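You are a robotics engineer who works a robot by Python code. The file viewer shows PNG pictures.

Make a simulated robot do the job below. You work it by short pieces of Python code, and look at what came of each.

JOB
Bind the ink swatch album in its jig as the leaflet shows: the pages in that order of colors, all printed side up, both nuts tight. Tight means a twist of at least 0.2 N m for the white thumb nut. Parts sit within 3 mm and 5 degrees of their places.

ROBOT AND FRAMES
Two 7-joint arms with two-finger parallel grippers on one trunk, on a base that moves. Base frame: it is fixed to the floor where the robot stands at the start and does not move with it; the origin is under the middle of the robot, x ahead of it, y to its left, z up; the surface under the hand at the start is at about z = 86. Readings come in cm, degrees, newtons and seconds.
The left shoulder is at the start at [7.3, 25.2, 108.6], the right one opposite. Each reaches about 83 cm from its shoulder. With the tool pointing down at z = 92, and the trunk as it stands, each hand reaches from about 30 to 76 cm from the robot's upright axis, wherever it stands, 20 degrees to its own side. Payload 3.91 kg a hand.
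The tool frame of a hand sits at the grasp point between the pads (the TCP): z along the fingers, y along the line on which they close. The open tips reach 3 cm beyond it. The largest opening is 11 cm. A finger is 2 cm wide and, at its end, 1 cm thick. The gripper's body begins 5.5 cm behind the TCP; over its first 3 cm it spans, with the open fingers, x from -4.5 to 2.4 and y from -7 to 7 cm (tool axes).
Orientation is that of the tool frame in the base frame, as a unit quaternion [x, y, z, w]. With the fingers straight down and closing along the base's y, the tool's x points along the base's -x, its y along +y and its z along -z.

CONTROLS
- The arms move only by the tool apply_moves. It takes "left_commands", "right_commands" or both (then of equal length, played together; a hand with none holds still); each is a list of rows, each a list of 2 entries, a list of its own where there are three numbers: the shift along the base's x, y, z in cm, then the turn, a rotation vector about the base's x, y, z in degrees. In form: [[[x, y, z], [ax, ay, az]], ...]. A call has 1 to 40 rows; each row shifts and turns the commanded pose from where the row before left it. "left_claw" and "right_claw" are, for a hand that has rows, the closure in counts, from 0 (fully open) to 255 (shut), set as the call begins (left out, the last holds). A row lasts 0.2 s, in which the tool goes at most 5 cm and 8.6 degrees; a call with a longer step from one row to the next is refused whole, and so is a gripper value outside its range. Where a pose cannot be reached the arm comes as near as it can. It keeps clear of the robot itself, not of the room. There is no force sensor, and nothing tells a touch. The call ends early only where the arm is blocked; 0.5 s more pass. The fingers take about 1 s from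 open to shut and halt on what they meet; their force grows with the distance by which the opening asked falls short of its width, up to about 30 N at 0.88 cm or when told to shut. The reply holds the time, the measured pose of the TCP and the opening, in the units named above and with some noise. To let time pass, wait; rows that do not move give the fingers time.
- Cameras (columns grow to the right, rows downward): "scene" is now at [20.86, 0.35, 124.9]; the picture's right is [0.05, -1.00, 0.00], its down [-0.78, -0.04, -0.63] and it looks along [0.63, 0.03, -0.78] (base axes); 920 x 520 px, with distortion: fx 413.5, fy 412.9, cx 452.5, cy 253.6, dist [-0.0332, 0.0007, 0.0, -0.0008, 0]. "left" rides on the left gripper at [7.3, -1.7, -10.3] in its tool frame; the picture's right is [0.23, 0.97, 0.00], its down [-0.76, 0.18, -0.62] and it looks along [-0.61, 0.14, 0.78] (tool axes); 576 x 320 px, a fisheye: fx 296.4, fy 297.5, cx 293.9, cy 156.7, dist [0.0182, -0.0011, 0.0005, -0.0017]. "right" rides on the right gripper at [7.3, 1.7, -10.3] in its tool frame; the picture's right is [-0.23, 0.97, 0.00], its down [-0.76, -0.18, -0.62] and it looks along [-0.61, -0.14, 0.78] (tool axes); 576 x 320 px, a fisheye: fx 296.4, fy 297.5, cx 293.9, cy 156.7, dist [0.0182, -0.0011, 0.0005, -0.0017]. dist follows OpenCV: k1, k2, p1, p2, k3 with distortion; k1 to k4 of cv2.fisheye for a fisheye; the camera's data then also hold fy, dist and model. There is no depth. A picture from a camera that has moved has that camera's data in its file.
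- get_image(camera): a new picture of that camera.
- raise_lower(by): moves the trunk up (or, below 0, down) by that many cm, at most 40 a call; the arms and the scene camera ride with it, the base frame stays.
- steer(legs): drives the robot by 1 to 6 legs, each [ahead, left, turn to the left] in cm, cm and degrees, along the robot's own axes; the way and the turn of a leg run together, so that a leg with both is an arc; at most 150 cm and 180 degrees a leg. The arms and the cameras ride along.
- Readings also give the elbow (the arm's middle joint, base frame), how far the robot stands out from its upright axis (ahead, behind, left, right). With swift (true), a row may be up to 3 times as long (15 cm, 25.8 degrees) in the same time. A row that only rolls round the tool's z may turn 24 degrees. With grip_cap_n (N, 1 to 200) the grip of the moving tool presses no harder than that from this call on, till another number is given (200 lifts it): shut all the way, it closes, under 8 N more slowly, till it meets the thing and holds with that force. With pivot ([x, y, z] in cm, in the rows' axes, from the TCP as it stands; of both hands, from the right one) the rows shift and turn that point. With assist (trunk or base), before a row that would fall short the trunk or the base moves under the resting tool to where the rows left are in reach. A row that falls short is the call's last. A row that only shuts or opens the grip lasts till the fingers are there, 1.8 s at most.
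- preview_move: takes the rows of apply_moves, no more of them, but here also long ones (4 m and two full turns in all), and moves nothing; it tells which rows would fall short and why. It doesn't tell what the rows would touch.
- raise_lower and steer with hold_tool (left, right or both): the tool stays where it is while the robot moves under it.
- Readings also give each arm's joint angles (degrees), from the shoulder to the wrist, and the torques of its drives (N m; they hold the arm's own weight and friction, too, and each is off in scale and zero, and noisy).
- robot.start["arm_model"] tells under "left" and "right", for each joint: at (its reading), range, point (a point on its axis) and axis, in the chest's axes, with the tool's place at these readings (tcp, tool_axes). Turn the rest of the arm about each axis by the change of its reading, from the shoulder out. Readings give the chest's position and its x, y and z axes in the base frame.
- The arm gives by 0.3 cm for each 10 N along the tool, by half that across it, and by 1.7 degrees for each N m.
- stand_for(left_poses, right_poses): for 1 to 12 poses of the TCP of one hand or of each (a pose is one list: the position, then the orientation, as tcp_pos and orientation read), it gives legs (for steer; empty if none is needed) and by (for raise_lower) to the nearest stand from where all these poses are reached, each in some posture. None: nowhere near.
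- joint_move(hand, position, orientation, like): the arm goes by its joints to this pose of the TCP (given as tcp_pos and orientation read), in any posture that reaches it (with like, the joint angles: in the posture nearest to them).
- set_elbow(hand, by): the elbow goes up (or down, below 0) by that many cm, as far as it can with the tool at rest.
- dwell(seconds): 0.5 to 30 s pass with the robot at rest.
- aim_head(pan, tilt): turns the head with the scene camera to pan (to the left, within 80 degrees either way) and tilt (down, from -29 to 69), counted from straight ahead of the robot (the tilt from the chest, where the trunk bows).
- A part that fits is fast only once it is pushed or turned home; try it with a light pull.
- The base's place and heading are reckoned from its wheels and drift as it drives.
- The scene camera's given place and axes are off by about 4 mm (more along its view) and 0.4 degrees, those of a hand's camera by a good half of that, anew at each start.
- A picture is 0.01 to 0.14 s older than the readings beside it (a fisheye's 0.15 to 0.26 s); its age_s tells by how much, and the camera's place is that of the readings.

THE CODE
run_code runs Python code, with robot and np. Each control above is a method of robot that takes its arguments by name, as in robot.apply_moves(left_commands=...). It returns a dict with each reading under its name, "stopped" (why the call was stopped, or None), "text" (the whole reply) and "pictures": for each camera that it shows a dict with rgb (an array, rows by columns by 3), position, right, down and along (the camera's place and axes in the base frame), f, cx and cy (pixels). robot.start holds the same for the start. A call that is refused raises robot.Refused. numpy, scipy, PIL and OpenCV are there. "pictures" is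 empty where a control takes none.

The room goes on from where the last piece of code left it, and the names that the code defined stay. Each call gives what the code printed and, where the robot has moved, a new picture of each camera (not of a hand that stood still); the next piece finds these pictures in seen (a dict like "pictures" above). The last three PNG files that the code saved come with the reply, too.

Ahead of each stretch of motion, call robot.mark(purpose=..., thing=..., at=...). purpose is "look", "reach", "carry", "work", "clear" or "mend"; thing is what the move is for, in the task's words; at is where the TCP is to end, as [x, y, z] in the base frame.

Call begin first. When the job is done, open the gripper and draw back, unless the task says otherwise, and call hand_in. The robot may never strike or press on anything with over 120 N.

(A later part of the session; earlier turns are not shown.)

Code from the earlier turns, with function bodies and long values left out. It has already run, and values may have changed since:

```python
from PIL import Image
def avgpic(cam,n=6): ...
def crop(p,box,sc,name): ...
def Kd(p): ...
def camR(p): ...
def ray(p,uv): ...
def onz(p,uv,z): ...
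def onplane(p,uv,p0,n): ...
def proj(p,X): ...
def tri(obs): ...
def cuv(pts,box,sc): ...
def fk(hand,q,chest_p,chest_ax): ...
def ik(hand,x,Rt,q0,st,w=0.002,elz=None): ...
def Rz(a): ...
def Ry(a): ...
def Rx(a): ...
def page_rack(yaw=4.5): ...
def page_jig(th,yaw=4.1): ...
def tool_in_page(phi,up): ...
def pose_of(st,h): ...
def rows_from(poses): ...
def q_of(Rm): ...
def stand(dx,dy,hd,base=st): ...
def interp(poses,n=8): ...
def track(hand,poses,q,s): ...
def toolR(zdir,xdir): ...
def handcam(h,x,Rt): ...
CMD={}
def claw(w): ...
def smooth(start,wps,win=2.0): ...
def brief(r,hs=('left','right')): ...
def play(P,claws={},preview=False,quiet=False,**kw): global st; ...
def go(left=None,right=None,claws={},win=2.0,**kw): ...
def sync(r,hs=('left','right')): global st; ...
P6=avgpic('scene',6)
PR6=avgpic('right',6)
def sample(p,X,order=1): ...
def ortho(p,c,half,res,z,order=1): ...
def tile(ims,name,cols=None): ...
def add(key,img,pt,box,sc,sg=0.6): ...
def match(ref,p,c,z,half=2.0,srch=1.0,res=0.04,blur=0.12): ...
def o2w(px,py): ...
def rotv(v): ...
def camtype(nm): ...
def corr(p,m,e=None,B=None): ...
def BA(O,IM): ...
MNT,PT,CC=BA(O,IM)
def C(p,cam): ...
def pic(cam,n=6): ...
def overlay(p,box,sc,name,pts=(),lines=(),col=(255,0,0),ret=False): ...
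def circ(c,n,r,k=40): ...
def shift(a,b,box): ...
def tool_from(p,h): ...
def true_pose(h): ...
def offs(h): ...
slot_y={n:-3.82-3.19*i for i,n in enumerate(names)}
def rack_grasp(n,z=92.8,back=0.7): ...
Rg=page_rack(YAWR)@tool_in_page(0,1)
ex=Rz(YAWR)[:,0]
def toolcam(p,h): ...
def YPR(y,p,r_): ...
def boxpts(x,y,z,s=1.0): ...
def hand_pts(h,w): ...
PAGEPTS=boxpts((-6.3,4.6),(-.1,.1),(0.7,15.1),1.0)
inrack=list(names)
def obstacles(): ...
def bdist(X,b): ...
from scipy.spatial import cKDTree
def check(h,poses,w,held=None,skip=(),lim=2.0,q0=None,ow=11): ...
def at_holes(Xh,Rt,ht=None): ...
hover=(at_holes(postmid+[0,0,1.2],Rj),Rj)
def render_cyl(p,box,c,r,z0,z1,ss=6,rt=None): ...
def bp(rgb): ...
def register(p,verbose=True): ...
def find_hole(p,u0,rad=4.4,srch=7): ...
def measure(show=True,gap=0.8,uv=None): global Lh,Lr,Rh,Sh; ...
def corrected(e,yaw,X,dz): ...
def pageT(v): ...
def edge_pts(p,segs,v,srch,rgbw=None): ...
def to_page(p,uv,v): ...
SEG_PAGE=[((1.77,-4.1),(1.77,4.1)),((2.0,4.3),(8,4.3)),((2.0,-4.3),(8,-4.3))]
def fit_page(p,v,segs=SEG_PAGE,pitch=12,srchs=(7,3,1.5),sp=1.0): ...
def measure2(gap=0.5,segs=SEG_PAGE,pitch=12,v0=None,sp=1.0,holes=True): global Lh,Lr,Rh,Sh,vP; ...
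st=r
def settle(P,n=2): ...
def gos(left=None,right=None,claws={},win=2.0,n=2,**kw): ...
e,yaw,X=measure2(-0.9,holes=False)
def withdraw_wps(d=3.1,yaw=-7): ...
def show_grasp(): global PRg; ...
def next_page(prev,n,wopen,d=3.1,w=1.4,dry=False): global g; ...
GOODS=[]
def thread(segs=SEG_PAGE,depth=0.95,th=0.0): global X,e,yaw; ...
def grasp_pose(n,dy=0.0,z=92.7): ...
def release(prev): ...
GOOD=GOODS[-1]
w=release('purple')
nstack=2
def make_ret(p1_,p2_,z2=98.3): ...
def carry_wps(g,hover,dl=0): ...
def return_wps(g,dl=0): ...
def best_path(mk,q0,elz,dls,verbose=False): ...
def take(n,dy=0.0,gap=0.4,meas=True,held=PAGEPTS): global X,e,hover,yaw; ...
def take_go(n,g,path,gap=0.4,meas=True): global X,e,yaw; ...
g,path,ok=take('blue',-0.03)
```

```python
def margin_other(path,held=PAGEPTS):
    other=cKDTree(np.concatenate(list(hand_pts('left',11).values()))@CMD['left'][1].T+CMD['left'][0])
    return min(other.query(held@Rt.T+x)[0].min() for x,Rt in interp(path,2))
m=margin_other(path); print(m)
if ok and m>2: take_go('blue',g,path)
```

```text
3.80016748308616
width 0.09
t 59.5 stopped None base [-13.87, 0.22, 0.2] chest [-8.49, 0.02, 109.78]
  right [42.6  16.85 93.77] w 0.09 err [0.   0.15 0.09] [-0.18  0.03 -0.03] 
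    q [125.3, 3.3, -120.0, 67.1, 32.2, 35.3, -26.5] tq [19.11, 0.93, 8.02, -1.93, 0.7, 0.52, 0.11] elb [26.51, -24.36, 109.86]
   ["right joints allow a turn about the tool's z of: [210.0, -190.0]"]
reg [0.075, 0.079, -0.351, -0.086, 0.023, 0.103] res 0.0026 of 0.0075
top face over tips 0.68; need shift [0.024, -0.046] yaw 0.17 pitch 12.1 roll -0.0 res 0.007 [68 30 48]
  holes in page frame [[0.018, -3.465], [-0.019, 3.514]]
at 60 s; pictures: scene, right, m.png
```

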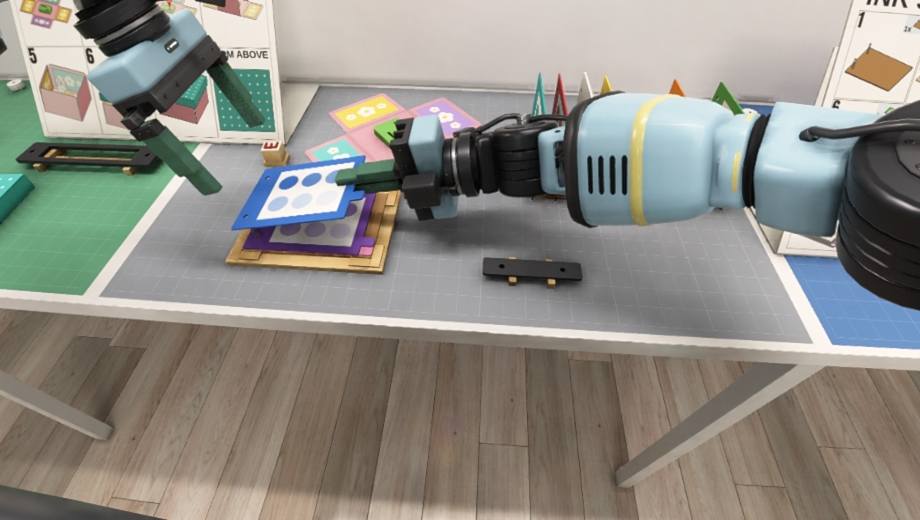

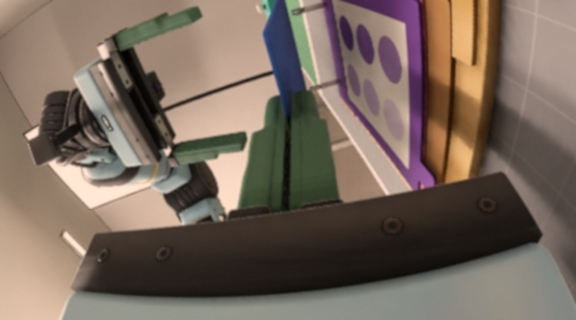

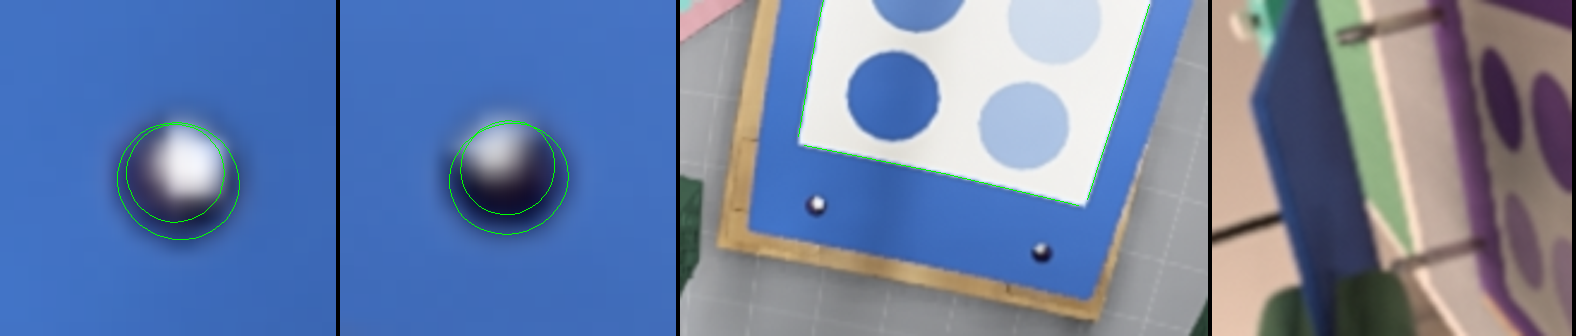

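```python
def thread(segs=SEG_PAGE,depth=0.95,th=0.0):
    global e,yaw,X,GOOD
    er=lambda:np.hypot(e[0],e[1]+0.02)+abs(yaw)*0.061
    top=X[:,2].mean()-90.25
    if er()>0.12:
        t=corrected(e,yaw,X,0.33+th-top)
        gos(right=[(t[0],t[1],0.4,0.8)],win=1.5,quiet=True)
        e,yaw,X=measure2(0.33+th,segs,holes=False); Image.open('m.png').save('m0.png')
        if er()>0.13: print('not centred',er()); return False
        top=X[:,2].mean()-90.25
    t=corrected(e,yaw,X,0.31+th-top); GOODS.append(t); GOOD=t
    gos(right=[(t[0]-[0,0,0.04],t[1],0.3 if top>0.5+th else 0.08,0.3),(t[0]-[0,0,0.45],t[1],0.3,1),(t[0]-[0,0,0.31+th+depth],t[1],0.45,1)],win=1.3)
    e,yaw,X=measure2(-depth,segs,holes=False)
    return abs(X[:,2].mean()-90.25+depth)<0.2 and np.hypot(*e[:2])<0.12
print(thread())
```

```text
t 61.4 stopped None base [-13.87, 0.22, 0.2] chest [-8.49, 0.02, 109.78]
  right [42.64 16.7  91.96] w 0.09 err [-0.02  0.02 -0.09] [-0.18  0.03 -0.2 ] 
    q [123.1, 2.9, -119.9, 65.6, 31.5, 35.6, -27.6] tq [20.04, 0.05, 7.7, -1.05, 0.8, 0.49, 0.15] elb [26.67, -24.23, 108.75]
   ["right joints allow a turn about the tool's z of: [210.0, -190.0]"]
reg [0.047, 0.084, -0.337, -0.098, -0.008, 0.087] res 0.0025 of 0.0075
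top face over tips -0.95; need shift [-0.03, -0.065] yaw 0.29 pitch 12.1 roll -0.1 res 0.007 [68 32 50]
True
at 61 s; pictures: scene, right, m.png
```

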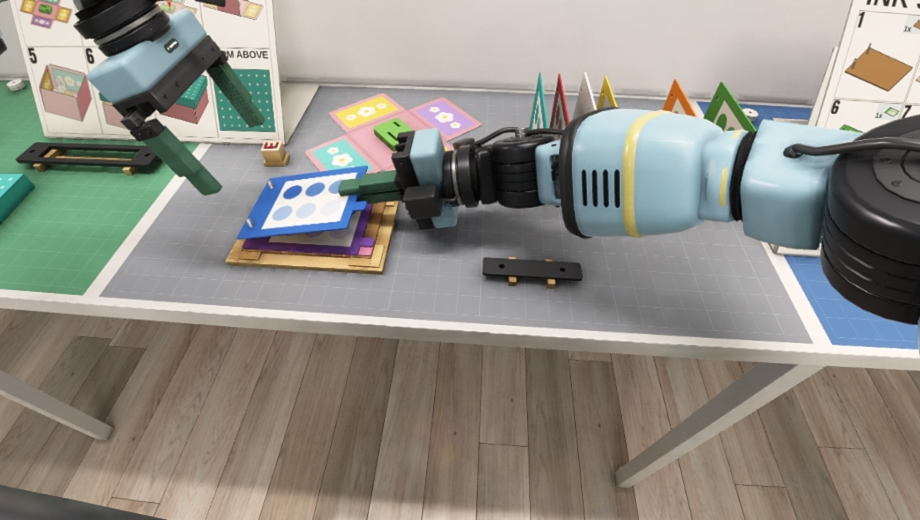

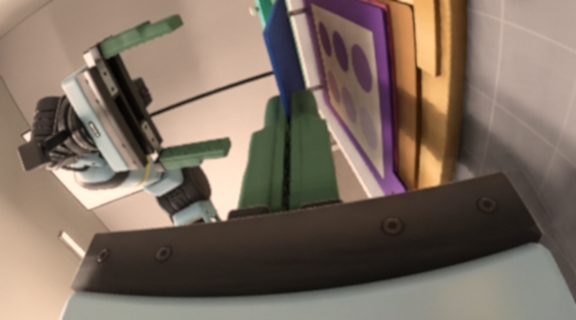

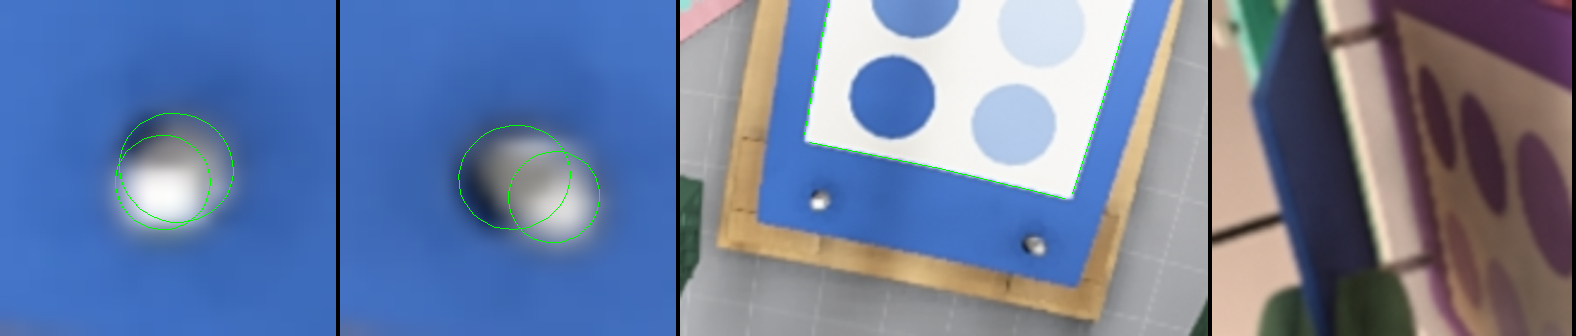

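```python
def plan_next(n,d=3.1,w=1.4):
    global g
    g=grasp_pose(n); p1=smooth(CMD['right'],withdraw_wps(d),1.5)
    tr=check('right',p1,5.2-0.41*nstack,lim=1.2)
    p2=best_path(lambda dl:smooth(p1[-1],return_wps(g,dl)),tr[-1][0],106,range(-6,15,2),True)
    tr=check('right',p2,w,skip=(n,),q0=tr[-1][0],lim=1.2)
    pv=robot.preview_move(right_commands=rows_from(p1+p2[1:])); print(pv['text'])
    return p1,p2,'every row' in pv['text']
def go_next(prev,n,p1,p2,w=1.4):
    global nstack
    release(prev); play({'right':p1},quiet=True); nstack+=1
    if st['stopped']: brief(st); return
    robot.mark(purpose="reach", thing=n+(" page" if n!='cover' else ''), at=list(map(float,p2[-1][0])))
    play(settle({'right':p2},1),claws={'right':claw(w)})
    show_grasp(); crop(pic('scene',4),(200,140,420,290),4,'a.png')
p1,p2,ok=plan_next('teal')
```

```text
rows 4 near: {('body', 'table'): (1.13, 0.0), ('fing', 'jig'): (0.86, 0.0), ('fing', 'stack'): (0.51, 0.0), ('wrist', 'teal'): (-0.09, 0.0)}
  q end [ 123.   11. -116.   77.   34.   25.  -33.] min|j6| 25 maxerr 0.00
-6 12.9 [100.  22. -94. 102. -22. -79. -83.] [ 23. -35.  97.]
-4 11.5 [104.  22. -98. 102. -21. -80. -80.] [ 24. -35.  99.]
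-2 9.9 [ 107.   21. -102.  102.  -19.  -81.  -77.] [ 24. -34. 101.]
0 8.7 [ 110.   20. -106.  102.  -17.  -82.  -73.] [ 25. -34. 102.]
2 7.1 [ 113.   19. -110.  102.  -14.  -83.  -70.] [ 25. -33. 104.]
4 5.4 [ 117.   18. -113.  102.  -12.  -84.  -67.] [ 26. -33. 105.]
6 5.4 [ 120.   17. -117.  102.  -10.  -85.  -63.] [ 26. -32. 107.]
8 6.9 [ 123.   15. -121.  102.   -8.  -85.  -60.] [ 26. -31. 108.]
10 8.2 [ 126.   13. -125.  102.   -5.  -86.  -56.] [ 26. -30. 110.]
12 9.6 [ 128.   11. -128.  102.   -3.  -86.  -53.] [ 26. -29. 111.]
14 10.8 [ 131.    9. -132.  102.   -1.  -86.  -49.] [ 26. -28. 113.]
pitch 4 cost 5.4 elbow z 105
rows 20 near: {('body', 'bar'): (0.7, 18.0), ('fing', 'red'): (0.48, 20.0)}
  q end [ 117.   18. -113.  102.  -12.  -84.  -67.] min|j6| 1 maxerr 0.00
every row is in reach
at 61 s; pictures: scene
```

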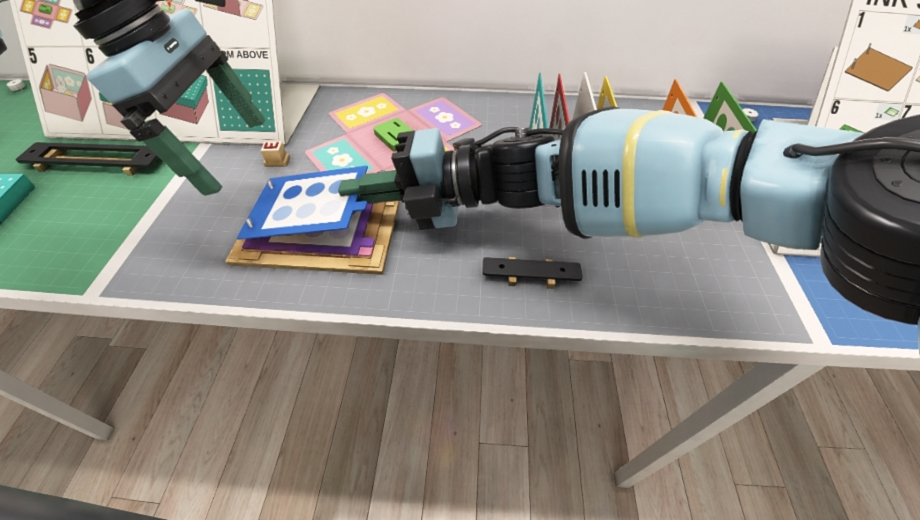

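```python
x,Rt=tool_from(PR6,'right'); c=C(P6,'scene')
for pt in [(122,478),(175,378),(160,298),(100,400),(133,252)]:
    uv=cuv(pt,(600,140),3.5)
    print(pt,[ (Rt.T@(onplane(c,uv,x+Rt@[0,y,0],Rt[:,1])-x)).round(1).tolist() for y in (-5.3,-5.7,-6.1)])
x,Rt=CMD['right']; c=pic('scene')
bx=lambda z:np.array([x+Rt@v for v in [(2.4,-5.8,z),(2.4,5.8,z),(-4.5,5.8,z),(-4.5,-5.8,z),(2.4,-5.8,z)]])
overlay(c,(370,110,500,250),7,'a.png',[],[bx(-5.5),bx(-10.8)])
```

```text
(122, 478) [[-2.2, -5.3, -9.9], [-1.4, -5.7, -10.6], [-0.6, -6.1, -11.2]]
(175, 378) [[1.8, -5.3, -9.9], [2.5, -5.7, -10.5], [3.1, -6.1, -11.1]]
(160, 298) [[2.3, -5.3, -7.6], [2.9, -5.7, -8.3], [3.6, -6.1, -8.9]]
(100, 400) [[-2.2, -5.3, -7.2], [-1.4, -5.7, -7.9], [-0.7, -6.1, -8.6]]
(133, 252) [[1.7, -5.3, -5.4], [2.4, -5.7, -6.1], [3.1, -6.1, -6.8]]
at 61 s; pictures: a.png
```

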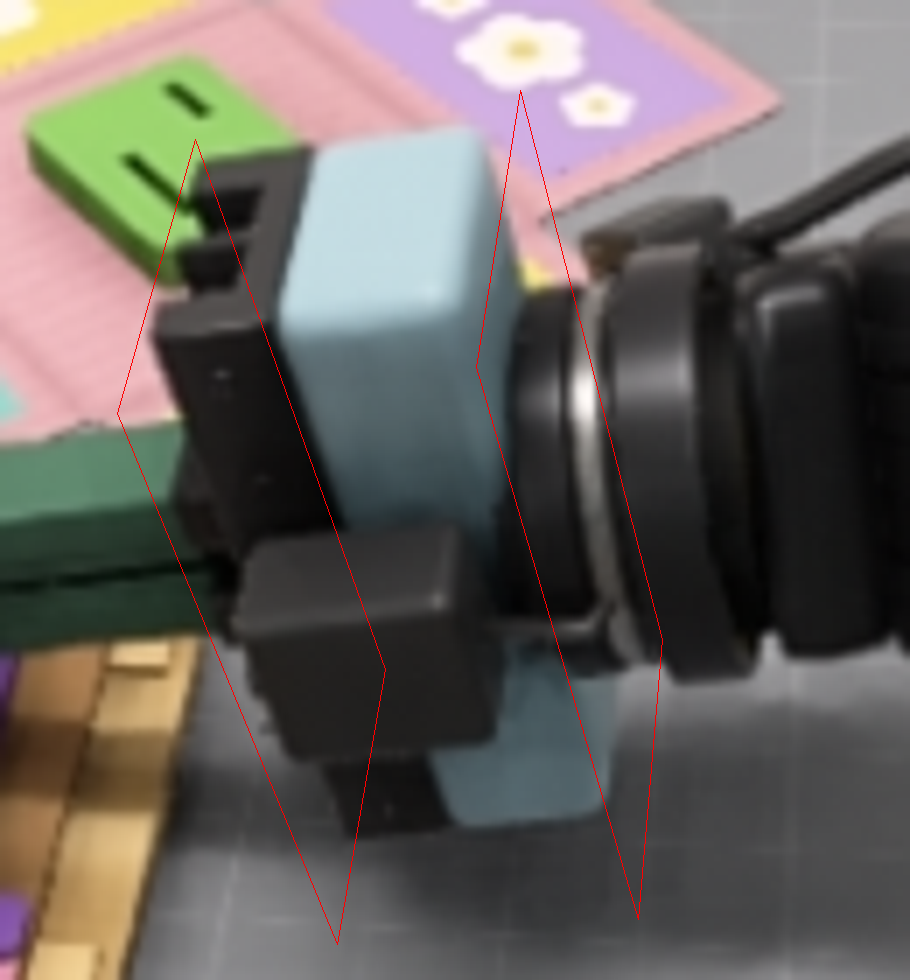

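```python
if ok: go_next('blue','teal',p1,p2)
```

```text
t 68.2 stopped None base [-13.87, 0.22, 0.2] chest [-8.49, 0.03, 109.8]
  right [48.91 -3.84 92.86] w 1.38 err [-0.11  0.02  0.16] [ 0.15  0.25 -0.09] 
    q [115.8, 18.5, -112.2, 102.3, -12.4, -83.8, -67.7] tq [17.29, 0.45, 8.42, 0.35, -0.65, -0.25, 0.15] elb [25.38, -33.12, 104.98]
   ["right joints allow a turn about the tool's z of: [310.0, -140.0]"]
at 68 s; pictures: scene, right, r.png, g.png, a.png
```

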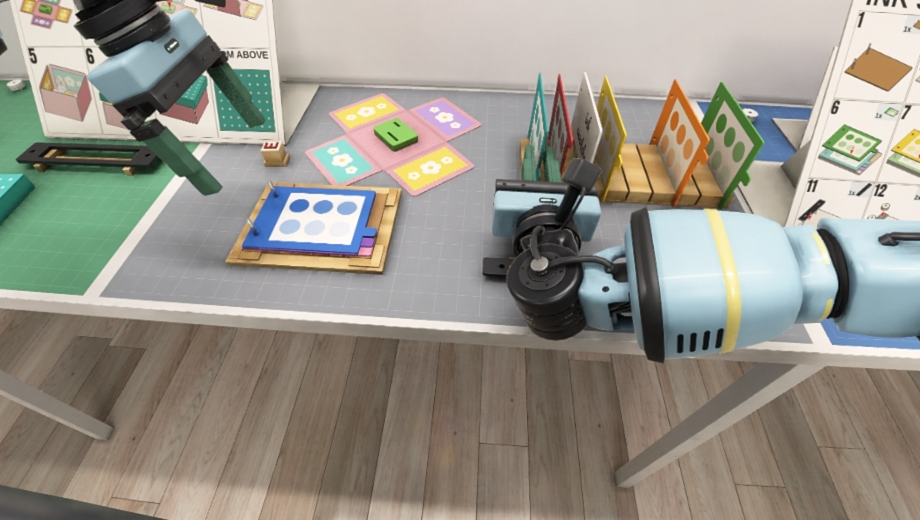

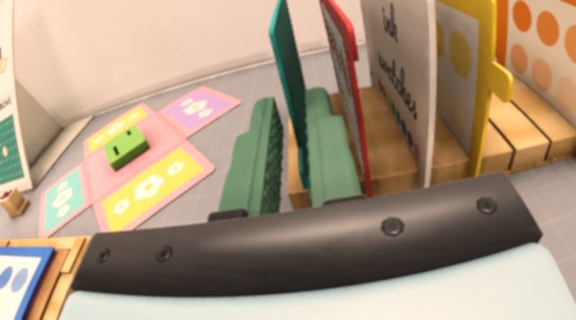

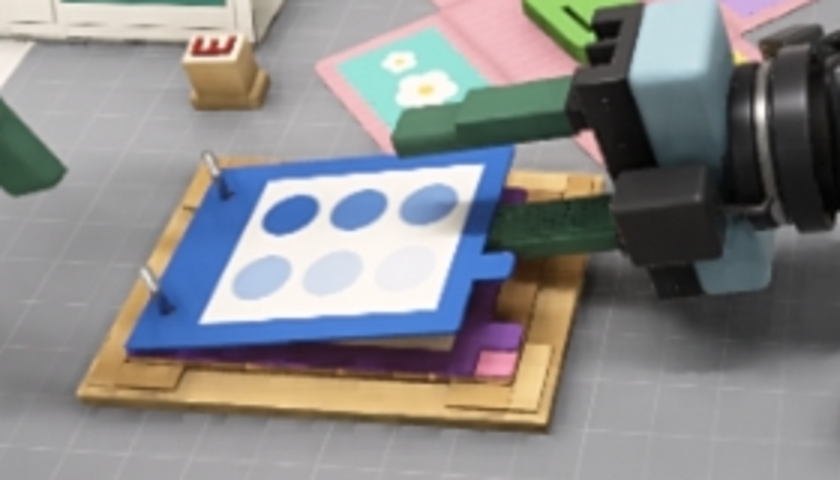

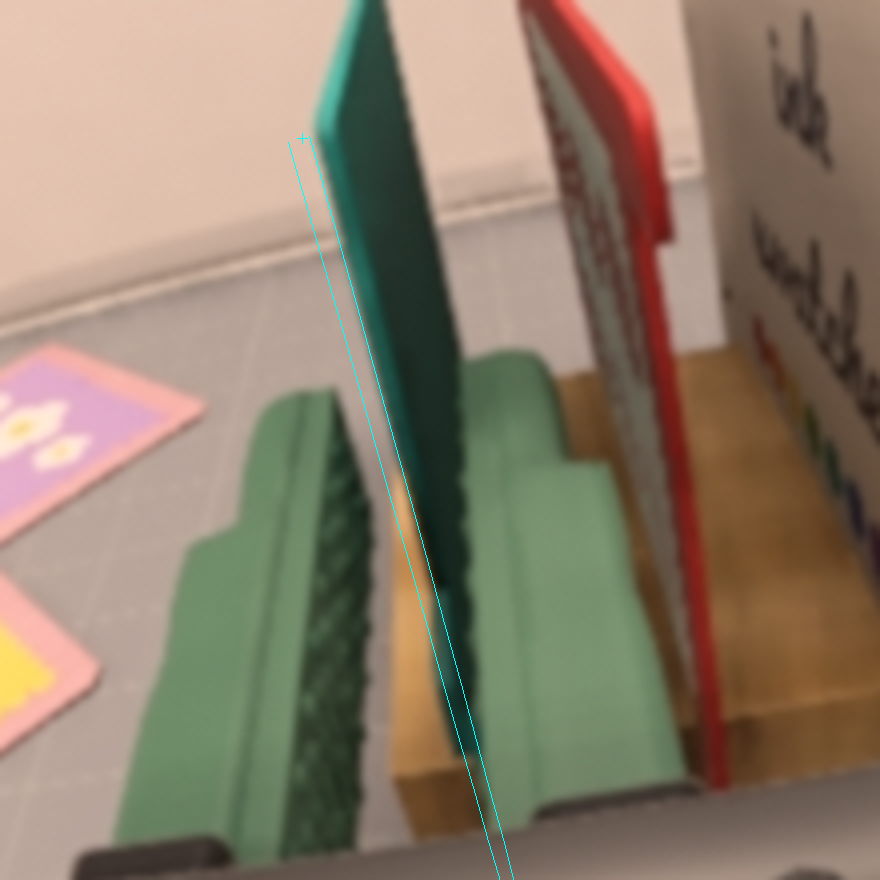

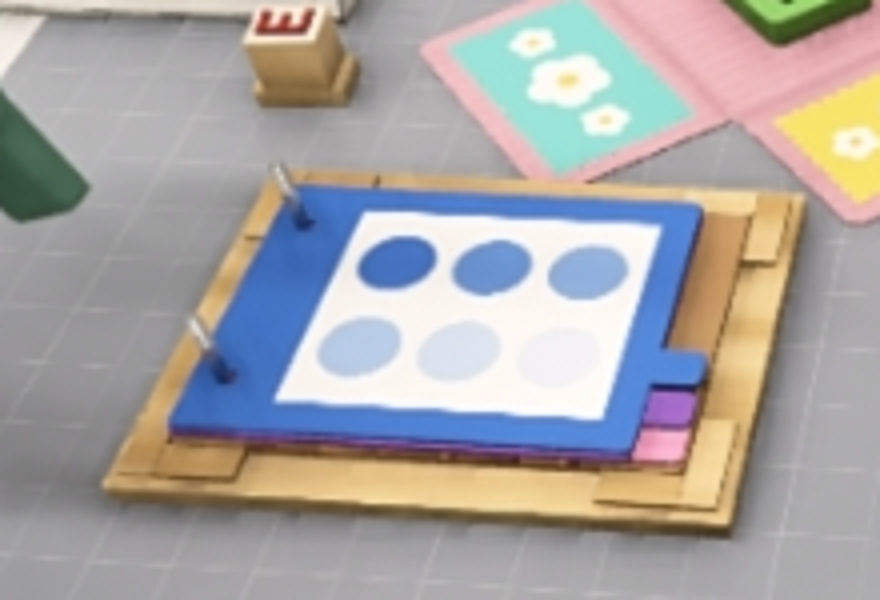

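```python
def carry_low(g,hover,dl=0):
    return [(g+[0,0,2.6],Rg,1.6),(g+[0,0,4.8]-1*ex,Rg,3),(np.array([43,0.45*g[1]+5,99.5+max(dl,0)*0.2]),YPR(32,3+dl,38),4.2,8.2),(np.array([38.7,11.2,97.2+dl*0.2]),YPR(68,8+dl*0.8,82),4.2,8.2),(hover[0]+[-0.6,-0.8,1.1],Rz(-4)@hover[1],3,6),(hover[0],hover[1],1.0,3)]
def take(n,dy=0.0,gap=0.4,held=PAGEPTS,low=False):
    g=CMD['right'][0]+[0,dy,0]; hover=(GOOD[0]+[0,0,gap],GOOD[1]); f=carry_low if low else carry_wps
    path=best_path(lambda dl:smooth((g,Rg),f(g,hover,dl)),np.array(st['right_joint angles']),109,range(-6,13,2) if low else range(-12,9,2))
    tr=check('right',path,0.2,held,skip=(n,'rack'),lim=1.5); m=margin_other(path,held); print('to left hand',round(m,1))
    B=obstacles(); worst=min(bdist(held@Rt.T+x,b).min() for x,Rt in interp(path,2)[6:-6] for k,b in B.items() if k not in (n,'rack')); print('held margin',round(worst,2))
    pv=robot.preview_move(right_commands=rows_from([CMD['right']]+path)); print(pv['text'])
    return g,path,'every row' in pv['text'] and m>2 and worst>1.0 and abs(tr[-1][0][4])<75
g,path,ok=take('teal',-0.04,low=True)
if ok: take_go('teal',g,path)
```

```text
pitch 2 cost 3.1 elbow z 109
rows 23 near: {('body', 'bar'): (0.7, 0.0), ('flange', 'bar'): (1.33, 0.0), ('fing', 'red'): (1.04, 2.0), ('held', 'table'): (0.3, 0.0), ('held', 't0'): (0.51, 23.0), ('held', 't1'): (0.39, 23.0)}
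  q end [ 123.    5. -115.   67.   24.   34.  -22.] min|j6| 0 maxerr 0.00
to left hand 4.5
held margin 1.61
every row is in reach
width 0.14
t 74.1 stopped None base [-13.87, 0.22, 0.2] chest [-8.44, 0.02, 109.55]
  right [42.52 16.79 93.85] w 0.14 err [-0.14  0.11  0.14] [-0.18  0.03 -0.2 ] 
    q [123.1, 4.7, -115.1, 67.2, 23.5, 33.6, -21.1] tq [19.26, 0.52, 8.08, -1.48, 0.72, 0.25, 0.08] elb [26.82, -24.98, 108.65]
   ["right joints allow a turn about the tool's z of: [210.0, -190.0]"]
reg [0.046, 0.07, -0.331, -0.093, -0.01, 0.08] res 0.0026 of 0.0075
top face over tips 0.83; need shift [0.007, -0.02] yaw 0.36 pitch 12.1 roll -0.0 res 0.007 [68 30 48]
  holes in page frame [[0.021, -3.462], [-0.007, 3.512]]
at 74 s; pictures: scene, right, m.png
```

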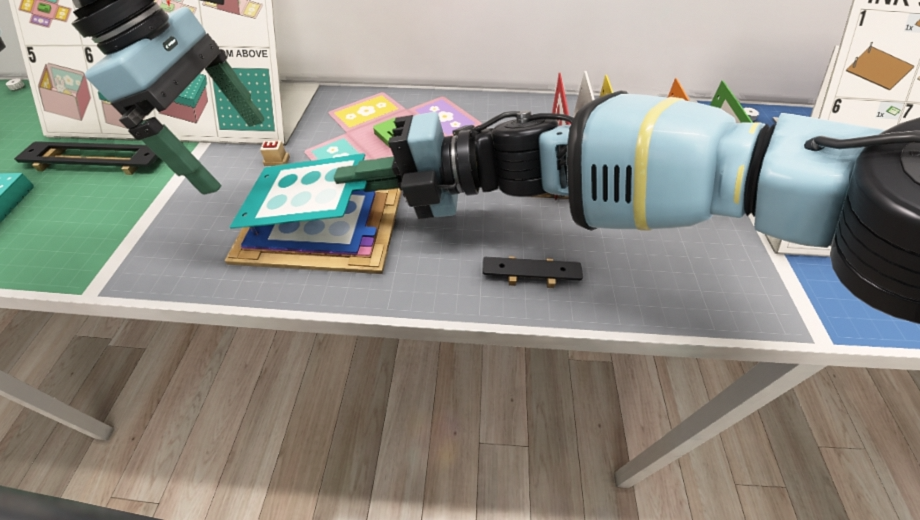

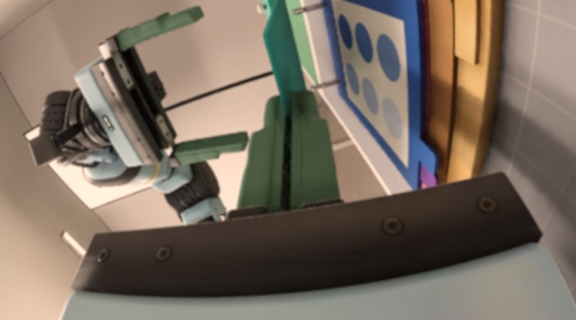

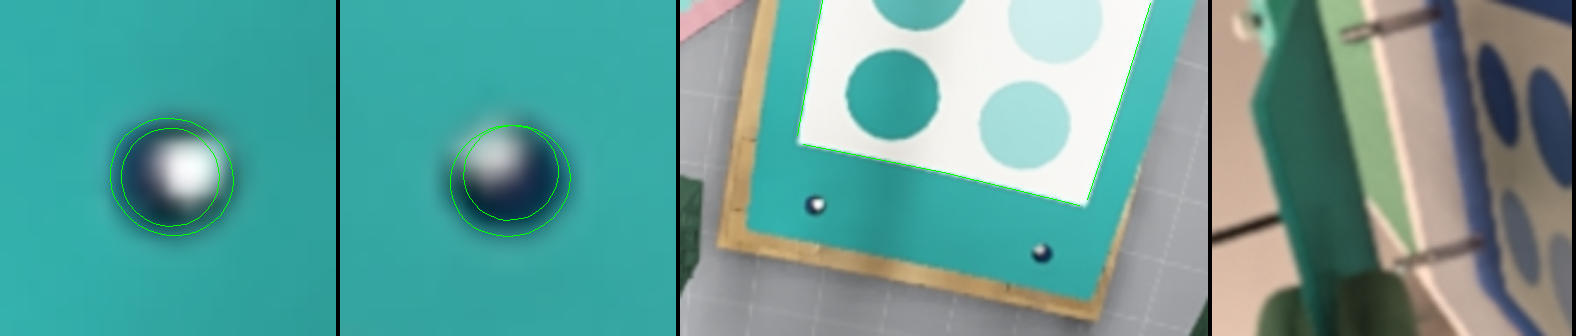

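```python
print(thread())
def withdraw_wps(d=3.1,yaw=None):
    x,Rt=CMD['right']; yaw=-d*2.4 if yaw is None else yaw
    return [(x-d*Rt[:,2]+[0,0,-0.07*d],Rz(yaw)@Rt,1.3,3)]
def return_wps(g,dl=0,x0=None):
    y1=12.0 if x0 is None else min(12.0,x0[1]-0.8)
    return [(np.array([38.3,y1,96.6]),YPR(65,12+dl*0.8,82),3.5,8.2),(np.array([40.0,0.5*g[1]+4.5,98.3]),YPR(32,10+dl,38),4.2,8.2),(g-5.8*ex+[0,0,1.2],Rg,4,8.2),(g-3.8*ex,Rg,2),(g,Rg,1.6)]
def plan_next(n,d=3.1,w=1.4):
    global g
    g=grasp_pose(n); p1=smooth(CMD['right'],withdraw_wps(d),1.5)
    tr=check('right',p1,5.2-0.41*nstack,lim=1.2)
    p2=best_path(lambda dl:smooth(p1[-1],return_wps(g,dl,p1[-1][0])),tr[-1][0],106,range(-6,15,2))
    tr=check('right',p2,w,skip=(n,),q0=tr[-1][0],lim=1.2)
    pv=robot.preview_move(right_commands=rows_from(p1+p2[1:])); print(pv['text'])
    return p1,p2,'every row' in pv['text'] and abs(tr[-1][0][4])<75
p1,p2,ok=plan_next('green',4.5)
```

```text
t 76.1 stopped None base [-13.87, 0.22, 0.2] chest [-8.43, 0.01, 109.55]
  right [42.61 16.86 91.98] w 0.14 err [-0.14  0.17  0.05] [-0.18  0.08 -0.07] 
    q [120.8, 3.9, -115.1, 64.9, 22.6, 35.0, -22.1] tq [20.49, -0.81, 7.85, -1.45, 0.69, 0.54, 0.15] elb [26.29, -24.7, 107.21]
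   ["right joints allow a turn about the tool's z of: [210.0, -190.0]"]
reg [0.034, 0.086, -0.336, -0.103, -0.028, 0.078] res 0.0024 of 0.0075
top face over tips -1.06; need shift [0.05, -0.071] yaw -0.03 pitch 12.1 roll -0.1 res 0.007 [68 33 50]
True
rows 6 near: {('body', 'table'): (1.01, 0.0), ('fing', 'jig'): (0.94, 0.0), ('fing', 'stack'): (0.39, 0.0), ('body', 'bar'): (1.12, 4.0)}
  q end [ 120.   15. -110.   81.   25.   19.  -28.] min|j6| 19 maxerr 0.00
pitch 4 cost 4.2 elbow z 106
rows 20 near: {('body', 'bar'): (1.14, 0.0), ('fing', 'leafletR'): (1.17, 17.0)}
  q end [ 117.   57. -114.  110.  -30.  -56.  -60.] min|j6| 3 maxerr 0.00
every row is in reach
at 76 s; pictures: scene, right, m.png
```

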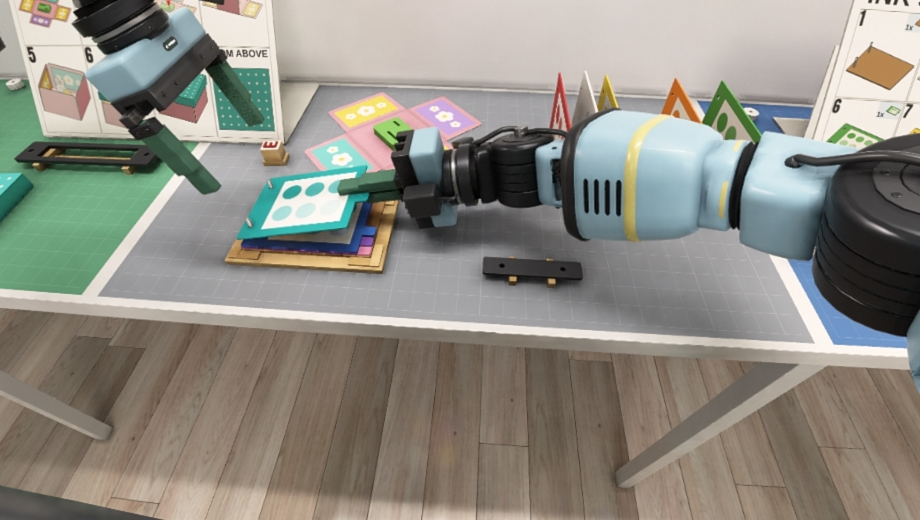

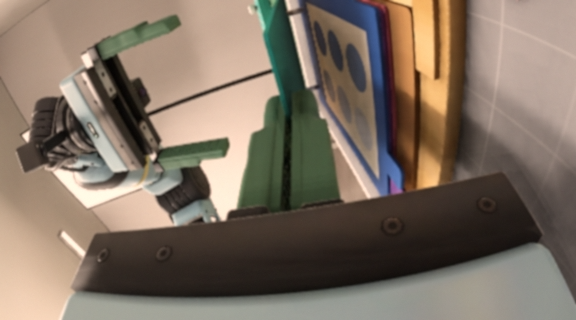

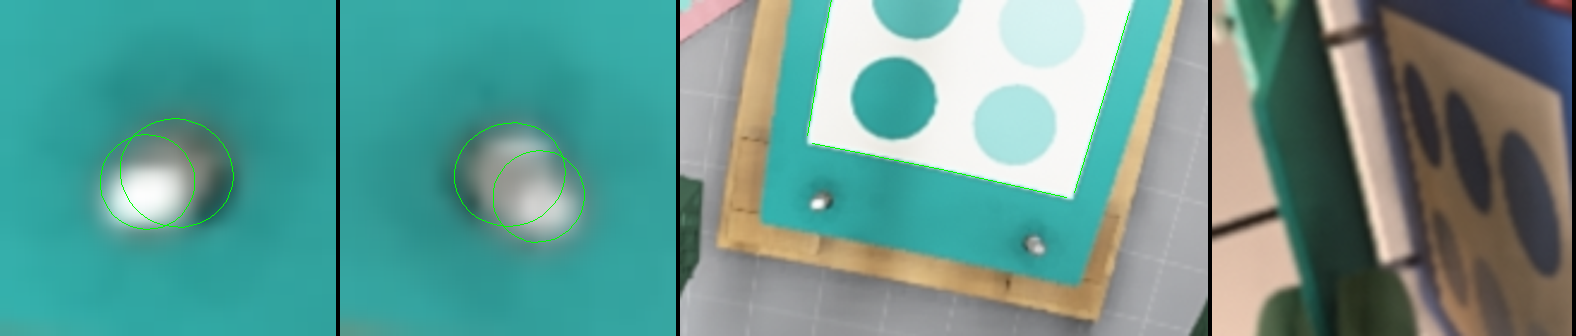

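```python
bl=onz(CC['P0'],[783,318],86.2); print(bl, onz(CC['P1'],[470,342],86.2), onz(CC['P1'],[608,220],86.2), onz(CC['P6'],[780,252],86.2))
print(tri([(CC['P0'],[873,3]),(CC['P1'],[378,131])]))
print(tri([(CC['P0'],[873,3]),(CC['P6'],[857,-2])]))
br=onz(CC['P1'],[608,220],86.2); d=(br-bl)/np.linalg.norm(br-bl); print(d)
tl=onplane(CC['P0'],[873,3],bl,d); print(tl, onplane(CC['P6'],[846,40],bl,d), onplane(CC['P1'],[378,131],bl,d))
crop(CC['P6'],(700,0,920,280),4,'a.png')
```

```text
[ 44.39 -34.62  86.2 ] [ 44.5  -34.63  86.2 ] [ 46.84 -76.65  86.2 ] [ 44.45 -34.8   86.2 ]
(array([ 57.53, -32.37, 112.32]), [array([0.6, 7.5]), array([-3.5, -4.2])])
(array([ 66.23, -39.43, 109.17]), [array([-7.4,  9.2]), array([ 6.2, -7.9])])
[ 0.06 -1.    0.  ]
[ 59.61 -33.73 112.19] [ 56.04 -33.94 107.14] [ 58.96 -33.77 111.17]
at 76 s; pictures: a.png
```

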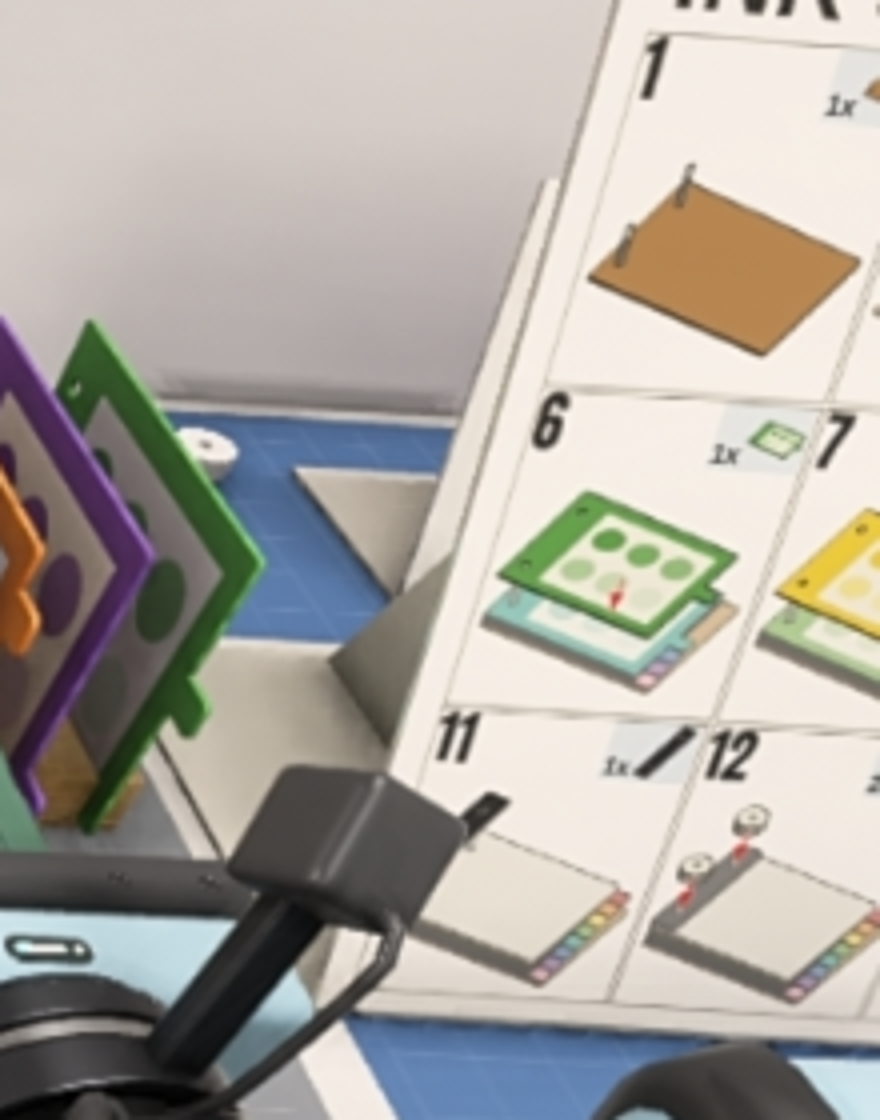

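```python
_obst0=obstacles
def obstacles():
    B=_obst0(); M=Rz(3.4)@Ry(30); b0=np.array([44.45,-34.65,86.2])
    B['leafletR']=(b0+M@[0.2,-21,15],M,np.array([0.25,21,15.1]))
    B['leafletRfoot']=(b0+Rz(3.4)@[9,-21,0],Rz(3.4),np.array([9,21,0.3]))
    return B
_hp0=hand_pts
def hand_pts(h,w):
    P=_hp0(h,w); P['body']=np.r_[boxpts((-2.5,2.5),(-6.0,6.0),(-11,-5.5),1.0),boxpts((-4.5,-2.4),(-3,3),(-9,-5.5),1.0)]; return P
check('right',p2,1.4,skip=('green',),lim=1.5)
if ok: go_next('teal','green',p1,p2)
```

```text
rows 20 near: {('body', 'bar'): (1.22, 0.0), ('body', 'leafletR'): (1.13, 20.0)}
  q end [ 117.   57. -113.  110.  -30.  -56.  -60.] min|j6| 3 maxerr 0.00
t 83.3 stopped None base [-13.87, 0.22, 0.2] chest [-8.61, 0.0, 109.9]
  right [ 50.5  -29.3   92.78] w 1.35 err [-0.08  0.08  0.08] [-0.09  0.16  0.15] 
    q [115.5, 57.5, -112.5, 109.4, -30.1, -55.4, -60.4] tq [13.75, 0.25, 8.68, 1.49, -0.53, -0.36, 0.16] elb [13.03, -51.76, 105.98]
   ["right joints allow a turn about the tool's z of: [360.0, -130.0]"]
at 83 s; pictures: scene, right, r.png, g.png, a.png
```

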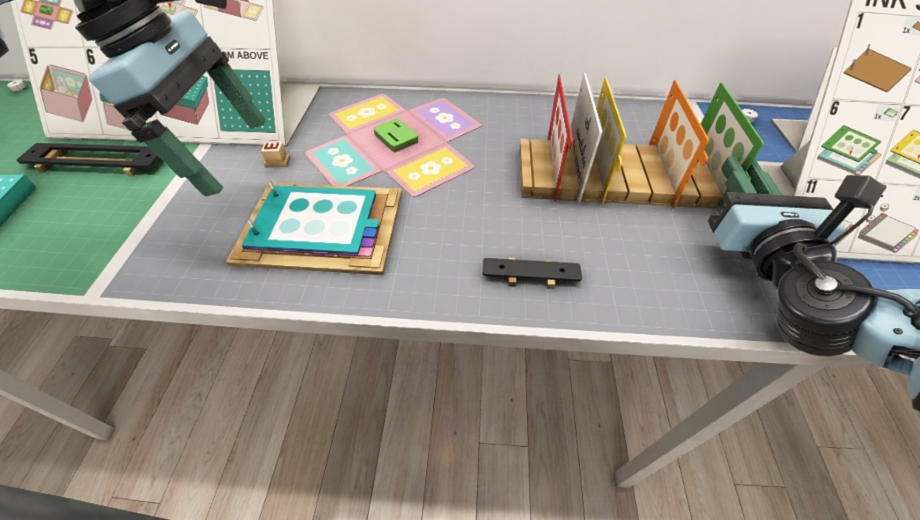

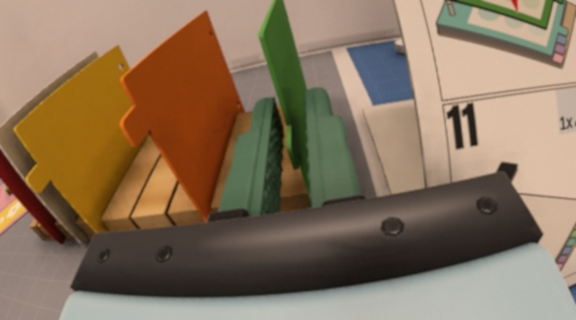

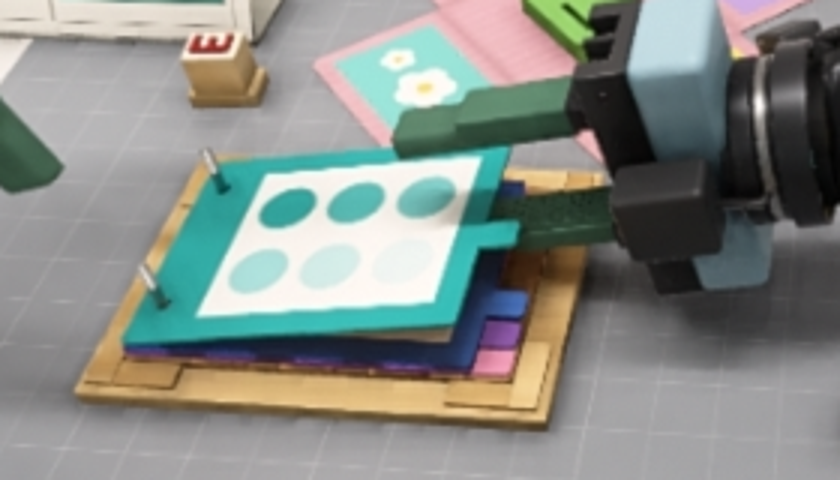

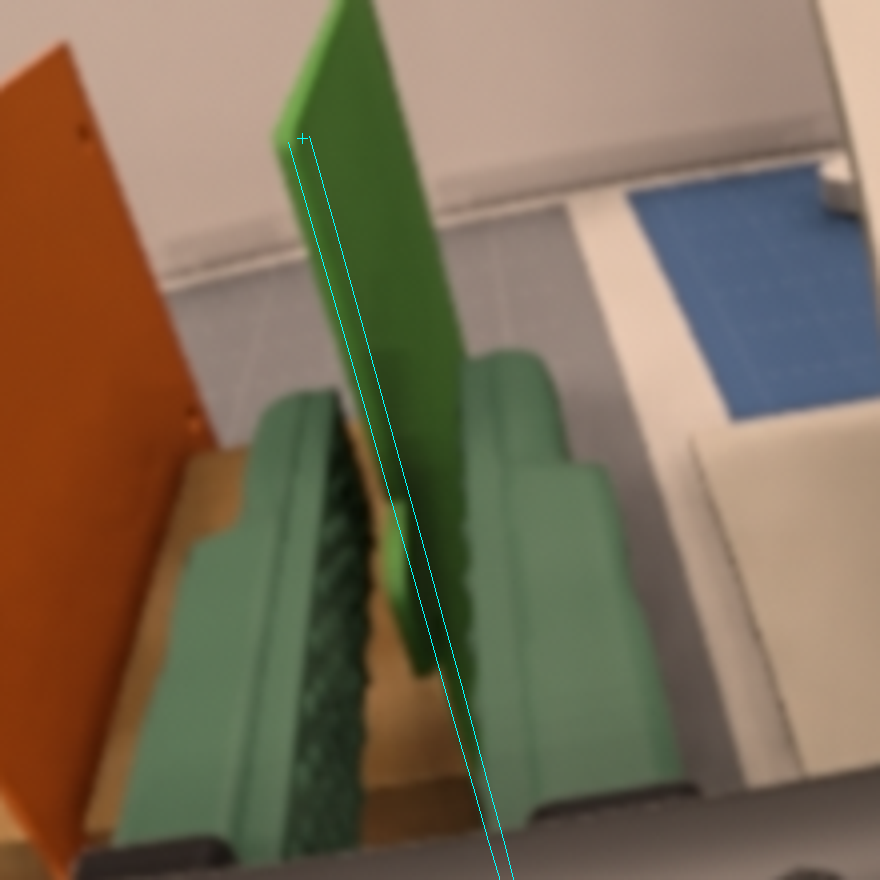

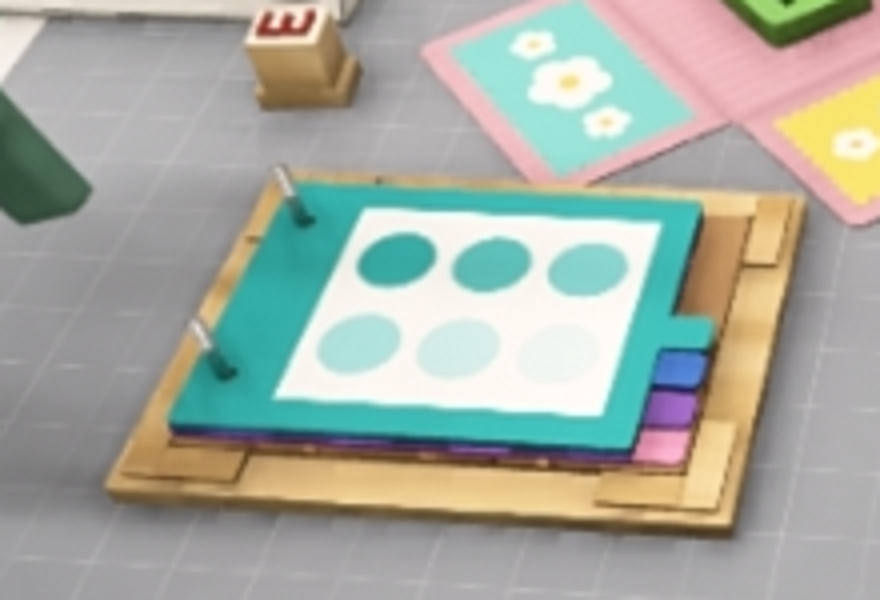

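```python
g,path,ok=take('green',-0.02)
if ok: take_go('green',g,path)
```

```text
pitch 2 cost 3.0 elbow z 109
rows 25 near: {('body', 'leafletR'): (1.13, 0.0), ('held', 'table'): (0.3, 0.0), ('held', 't0'): (0.39, 25.0), ('held', 't1'): (0.27, 25.0)}
  q end [ 123.    4. -118.   65.   27.   36.  -24.] min|j6| 1 maxerr 0.00
to left hand 4.2
held margin 1.59
every row is in reach
width 0.14
t 89.6 stopped None base [-13.87, 0.22, 0.2] chest [-8.54, 0.12, 109.63]
  right [42.6  16.75 93.65] w 0.14 err [-0.15  0.06  0.06] [-0.43  0.04 -0.39] 
    q [123.8, 4.0, -116.9, 66.7, 26.3, 34.5, -22.7] tq [19.84, 0.75, 8.06, -0.71, 0.74, 0.4, 0.03] elb [26.76, -24.76, 109.02]
   ["right joints allow a turn about the tool's z of: [210.0, -190.0]"]
reg [0.056, 0.066, -0.341, -0.069, 0.006, 0.094] res 0.0026 of 0.0075
top face over tips 0.67; need shift [0.071, -0.124] yaw -0.13 pitch 12.3 roll -0.1 res 0.007 [68 31 49]
  holes in page frame [[-0.007, -3.471], [-0.001, 3.497]]
at 90 s; pictures: scene, right, m.png
```

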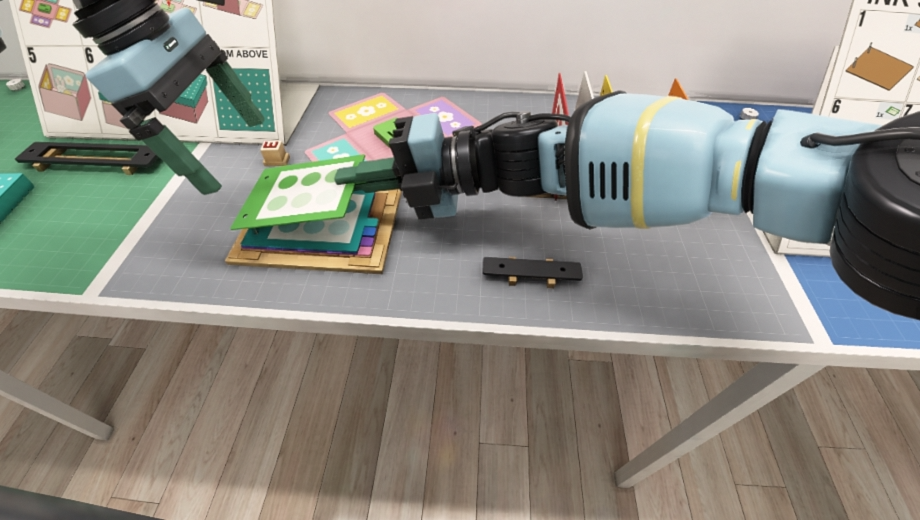

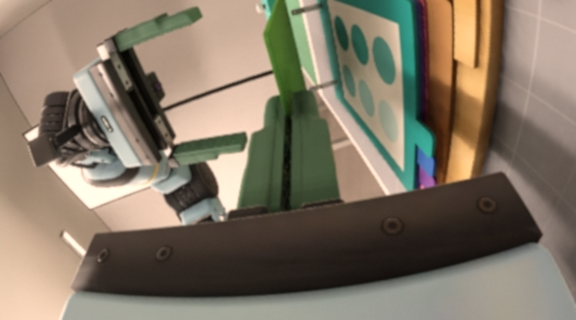

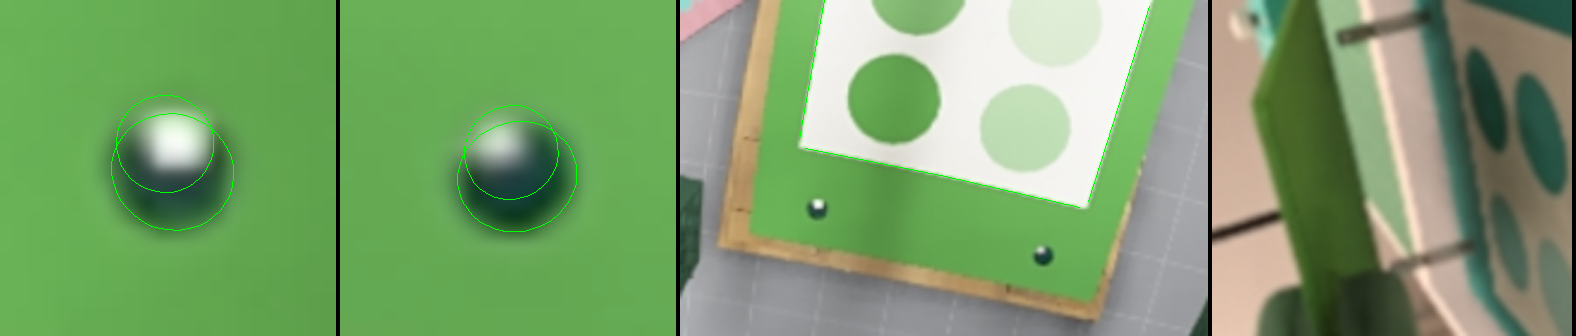

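```python
def corrected(e,yaw,X,dz):
    x,Rt=CMD['right']; c=X.mean(0); M=Rz(yaw)
    return c+M@(x-c)+np.array([e[0],e[1]-0.005,dz]),M@Rt
done=thread(); print(done)
p1,p2,ok=plan_next('yellow',4.5)
```

```text
reg [0.056, 0.081, -0.337, -0.086, 0.011, 0.1] res 0.0026 of 0.0075
top face over tips 0.31; need shift [-0.074, 0.028] yaw 0.01 pitch 12.1 roll -0.0 res 0.007 [68 30 47]
t 92.4 stopped None base [-13.87, 0.22, 0.2] chest [-8.55, 0.13, 109.63]
  right [42.63 16.6  92.08] w 0.14 err [-0.09  0.02  0.08] [-0.27  0.04 -0.27] 
    q [121.7, 3.9, -116.7, 65.5, 25.6, 34.8, -23.9] tq [20.29, -0.06, 8.02, -1.5, 0.69, 0.39, 0.19] elb [26.81, -24.57, 107.67]
   ["right joints allow a turn about the tool's z of: [210.0, -190.0]"]
reg [0.052, 0.09, -0.348, -0.092, -0.012, 0.087] res 0.0025 of 0.0075
top face over tips -0.90; need shift [-0.024, 0.031] yaw 0.03 pitch 12.2 roll -0.1 res 0.007 [68 31 49]
True
rows 6 near: {('body', 'table'): (1.17, 0.0), ('fing', 'stack'): (0.45, 0.0)}
  q end [ 121.   15. -111.   81.   28.   19.  -30.] min|j6| 19 maxerr 0.00
pitch 4 cost 4.6 elbow z 106
rows 20 near: {('fing', 'cover'): (0.61, 20.0)}
  q end [ 119.   33. -117.  109.  -18.  -77.  -64.] min|j6| 3 maxerr 0.00
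every row is in reach
at 92 s; pictures: scene, right, m0.png, m.png
```

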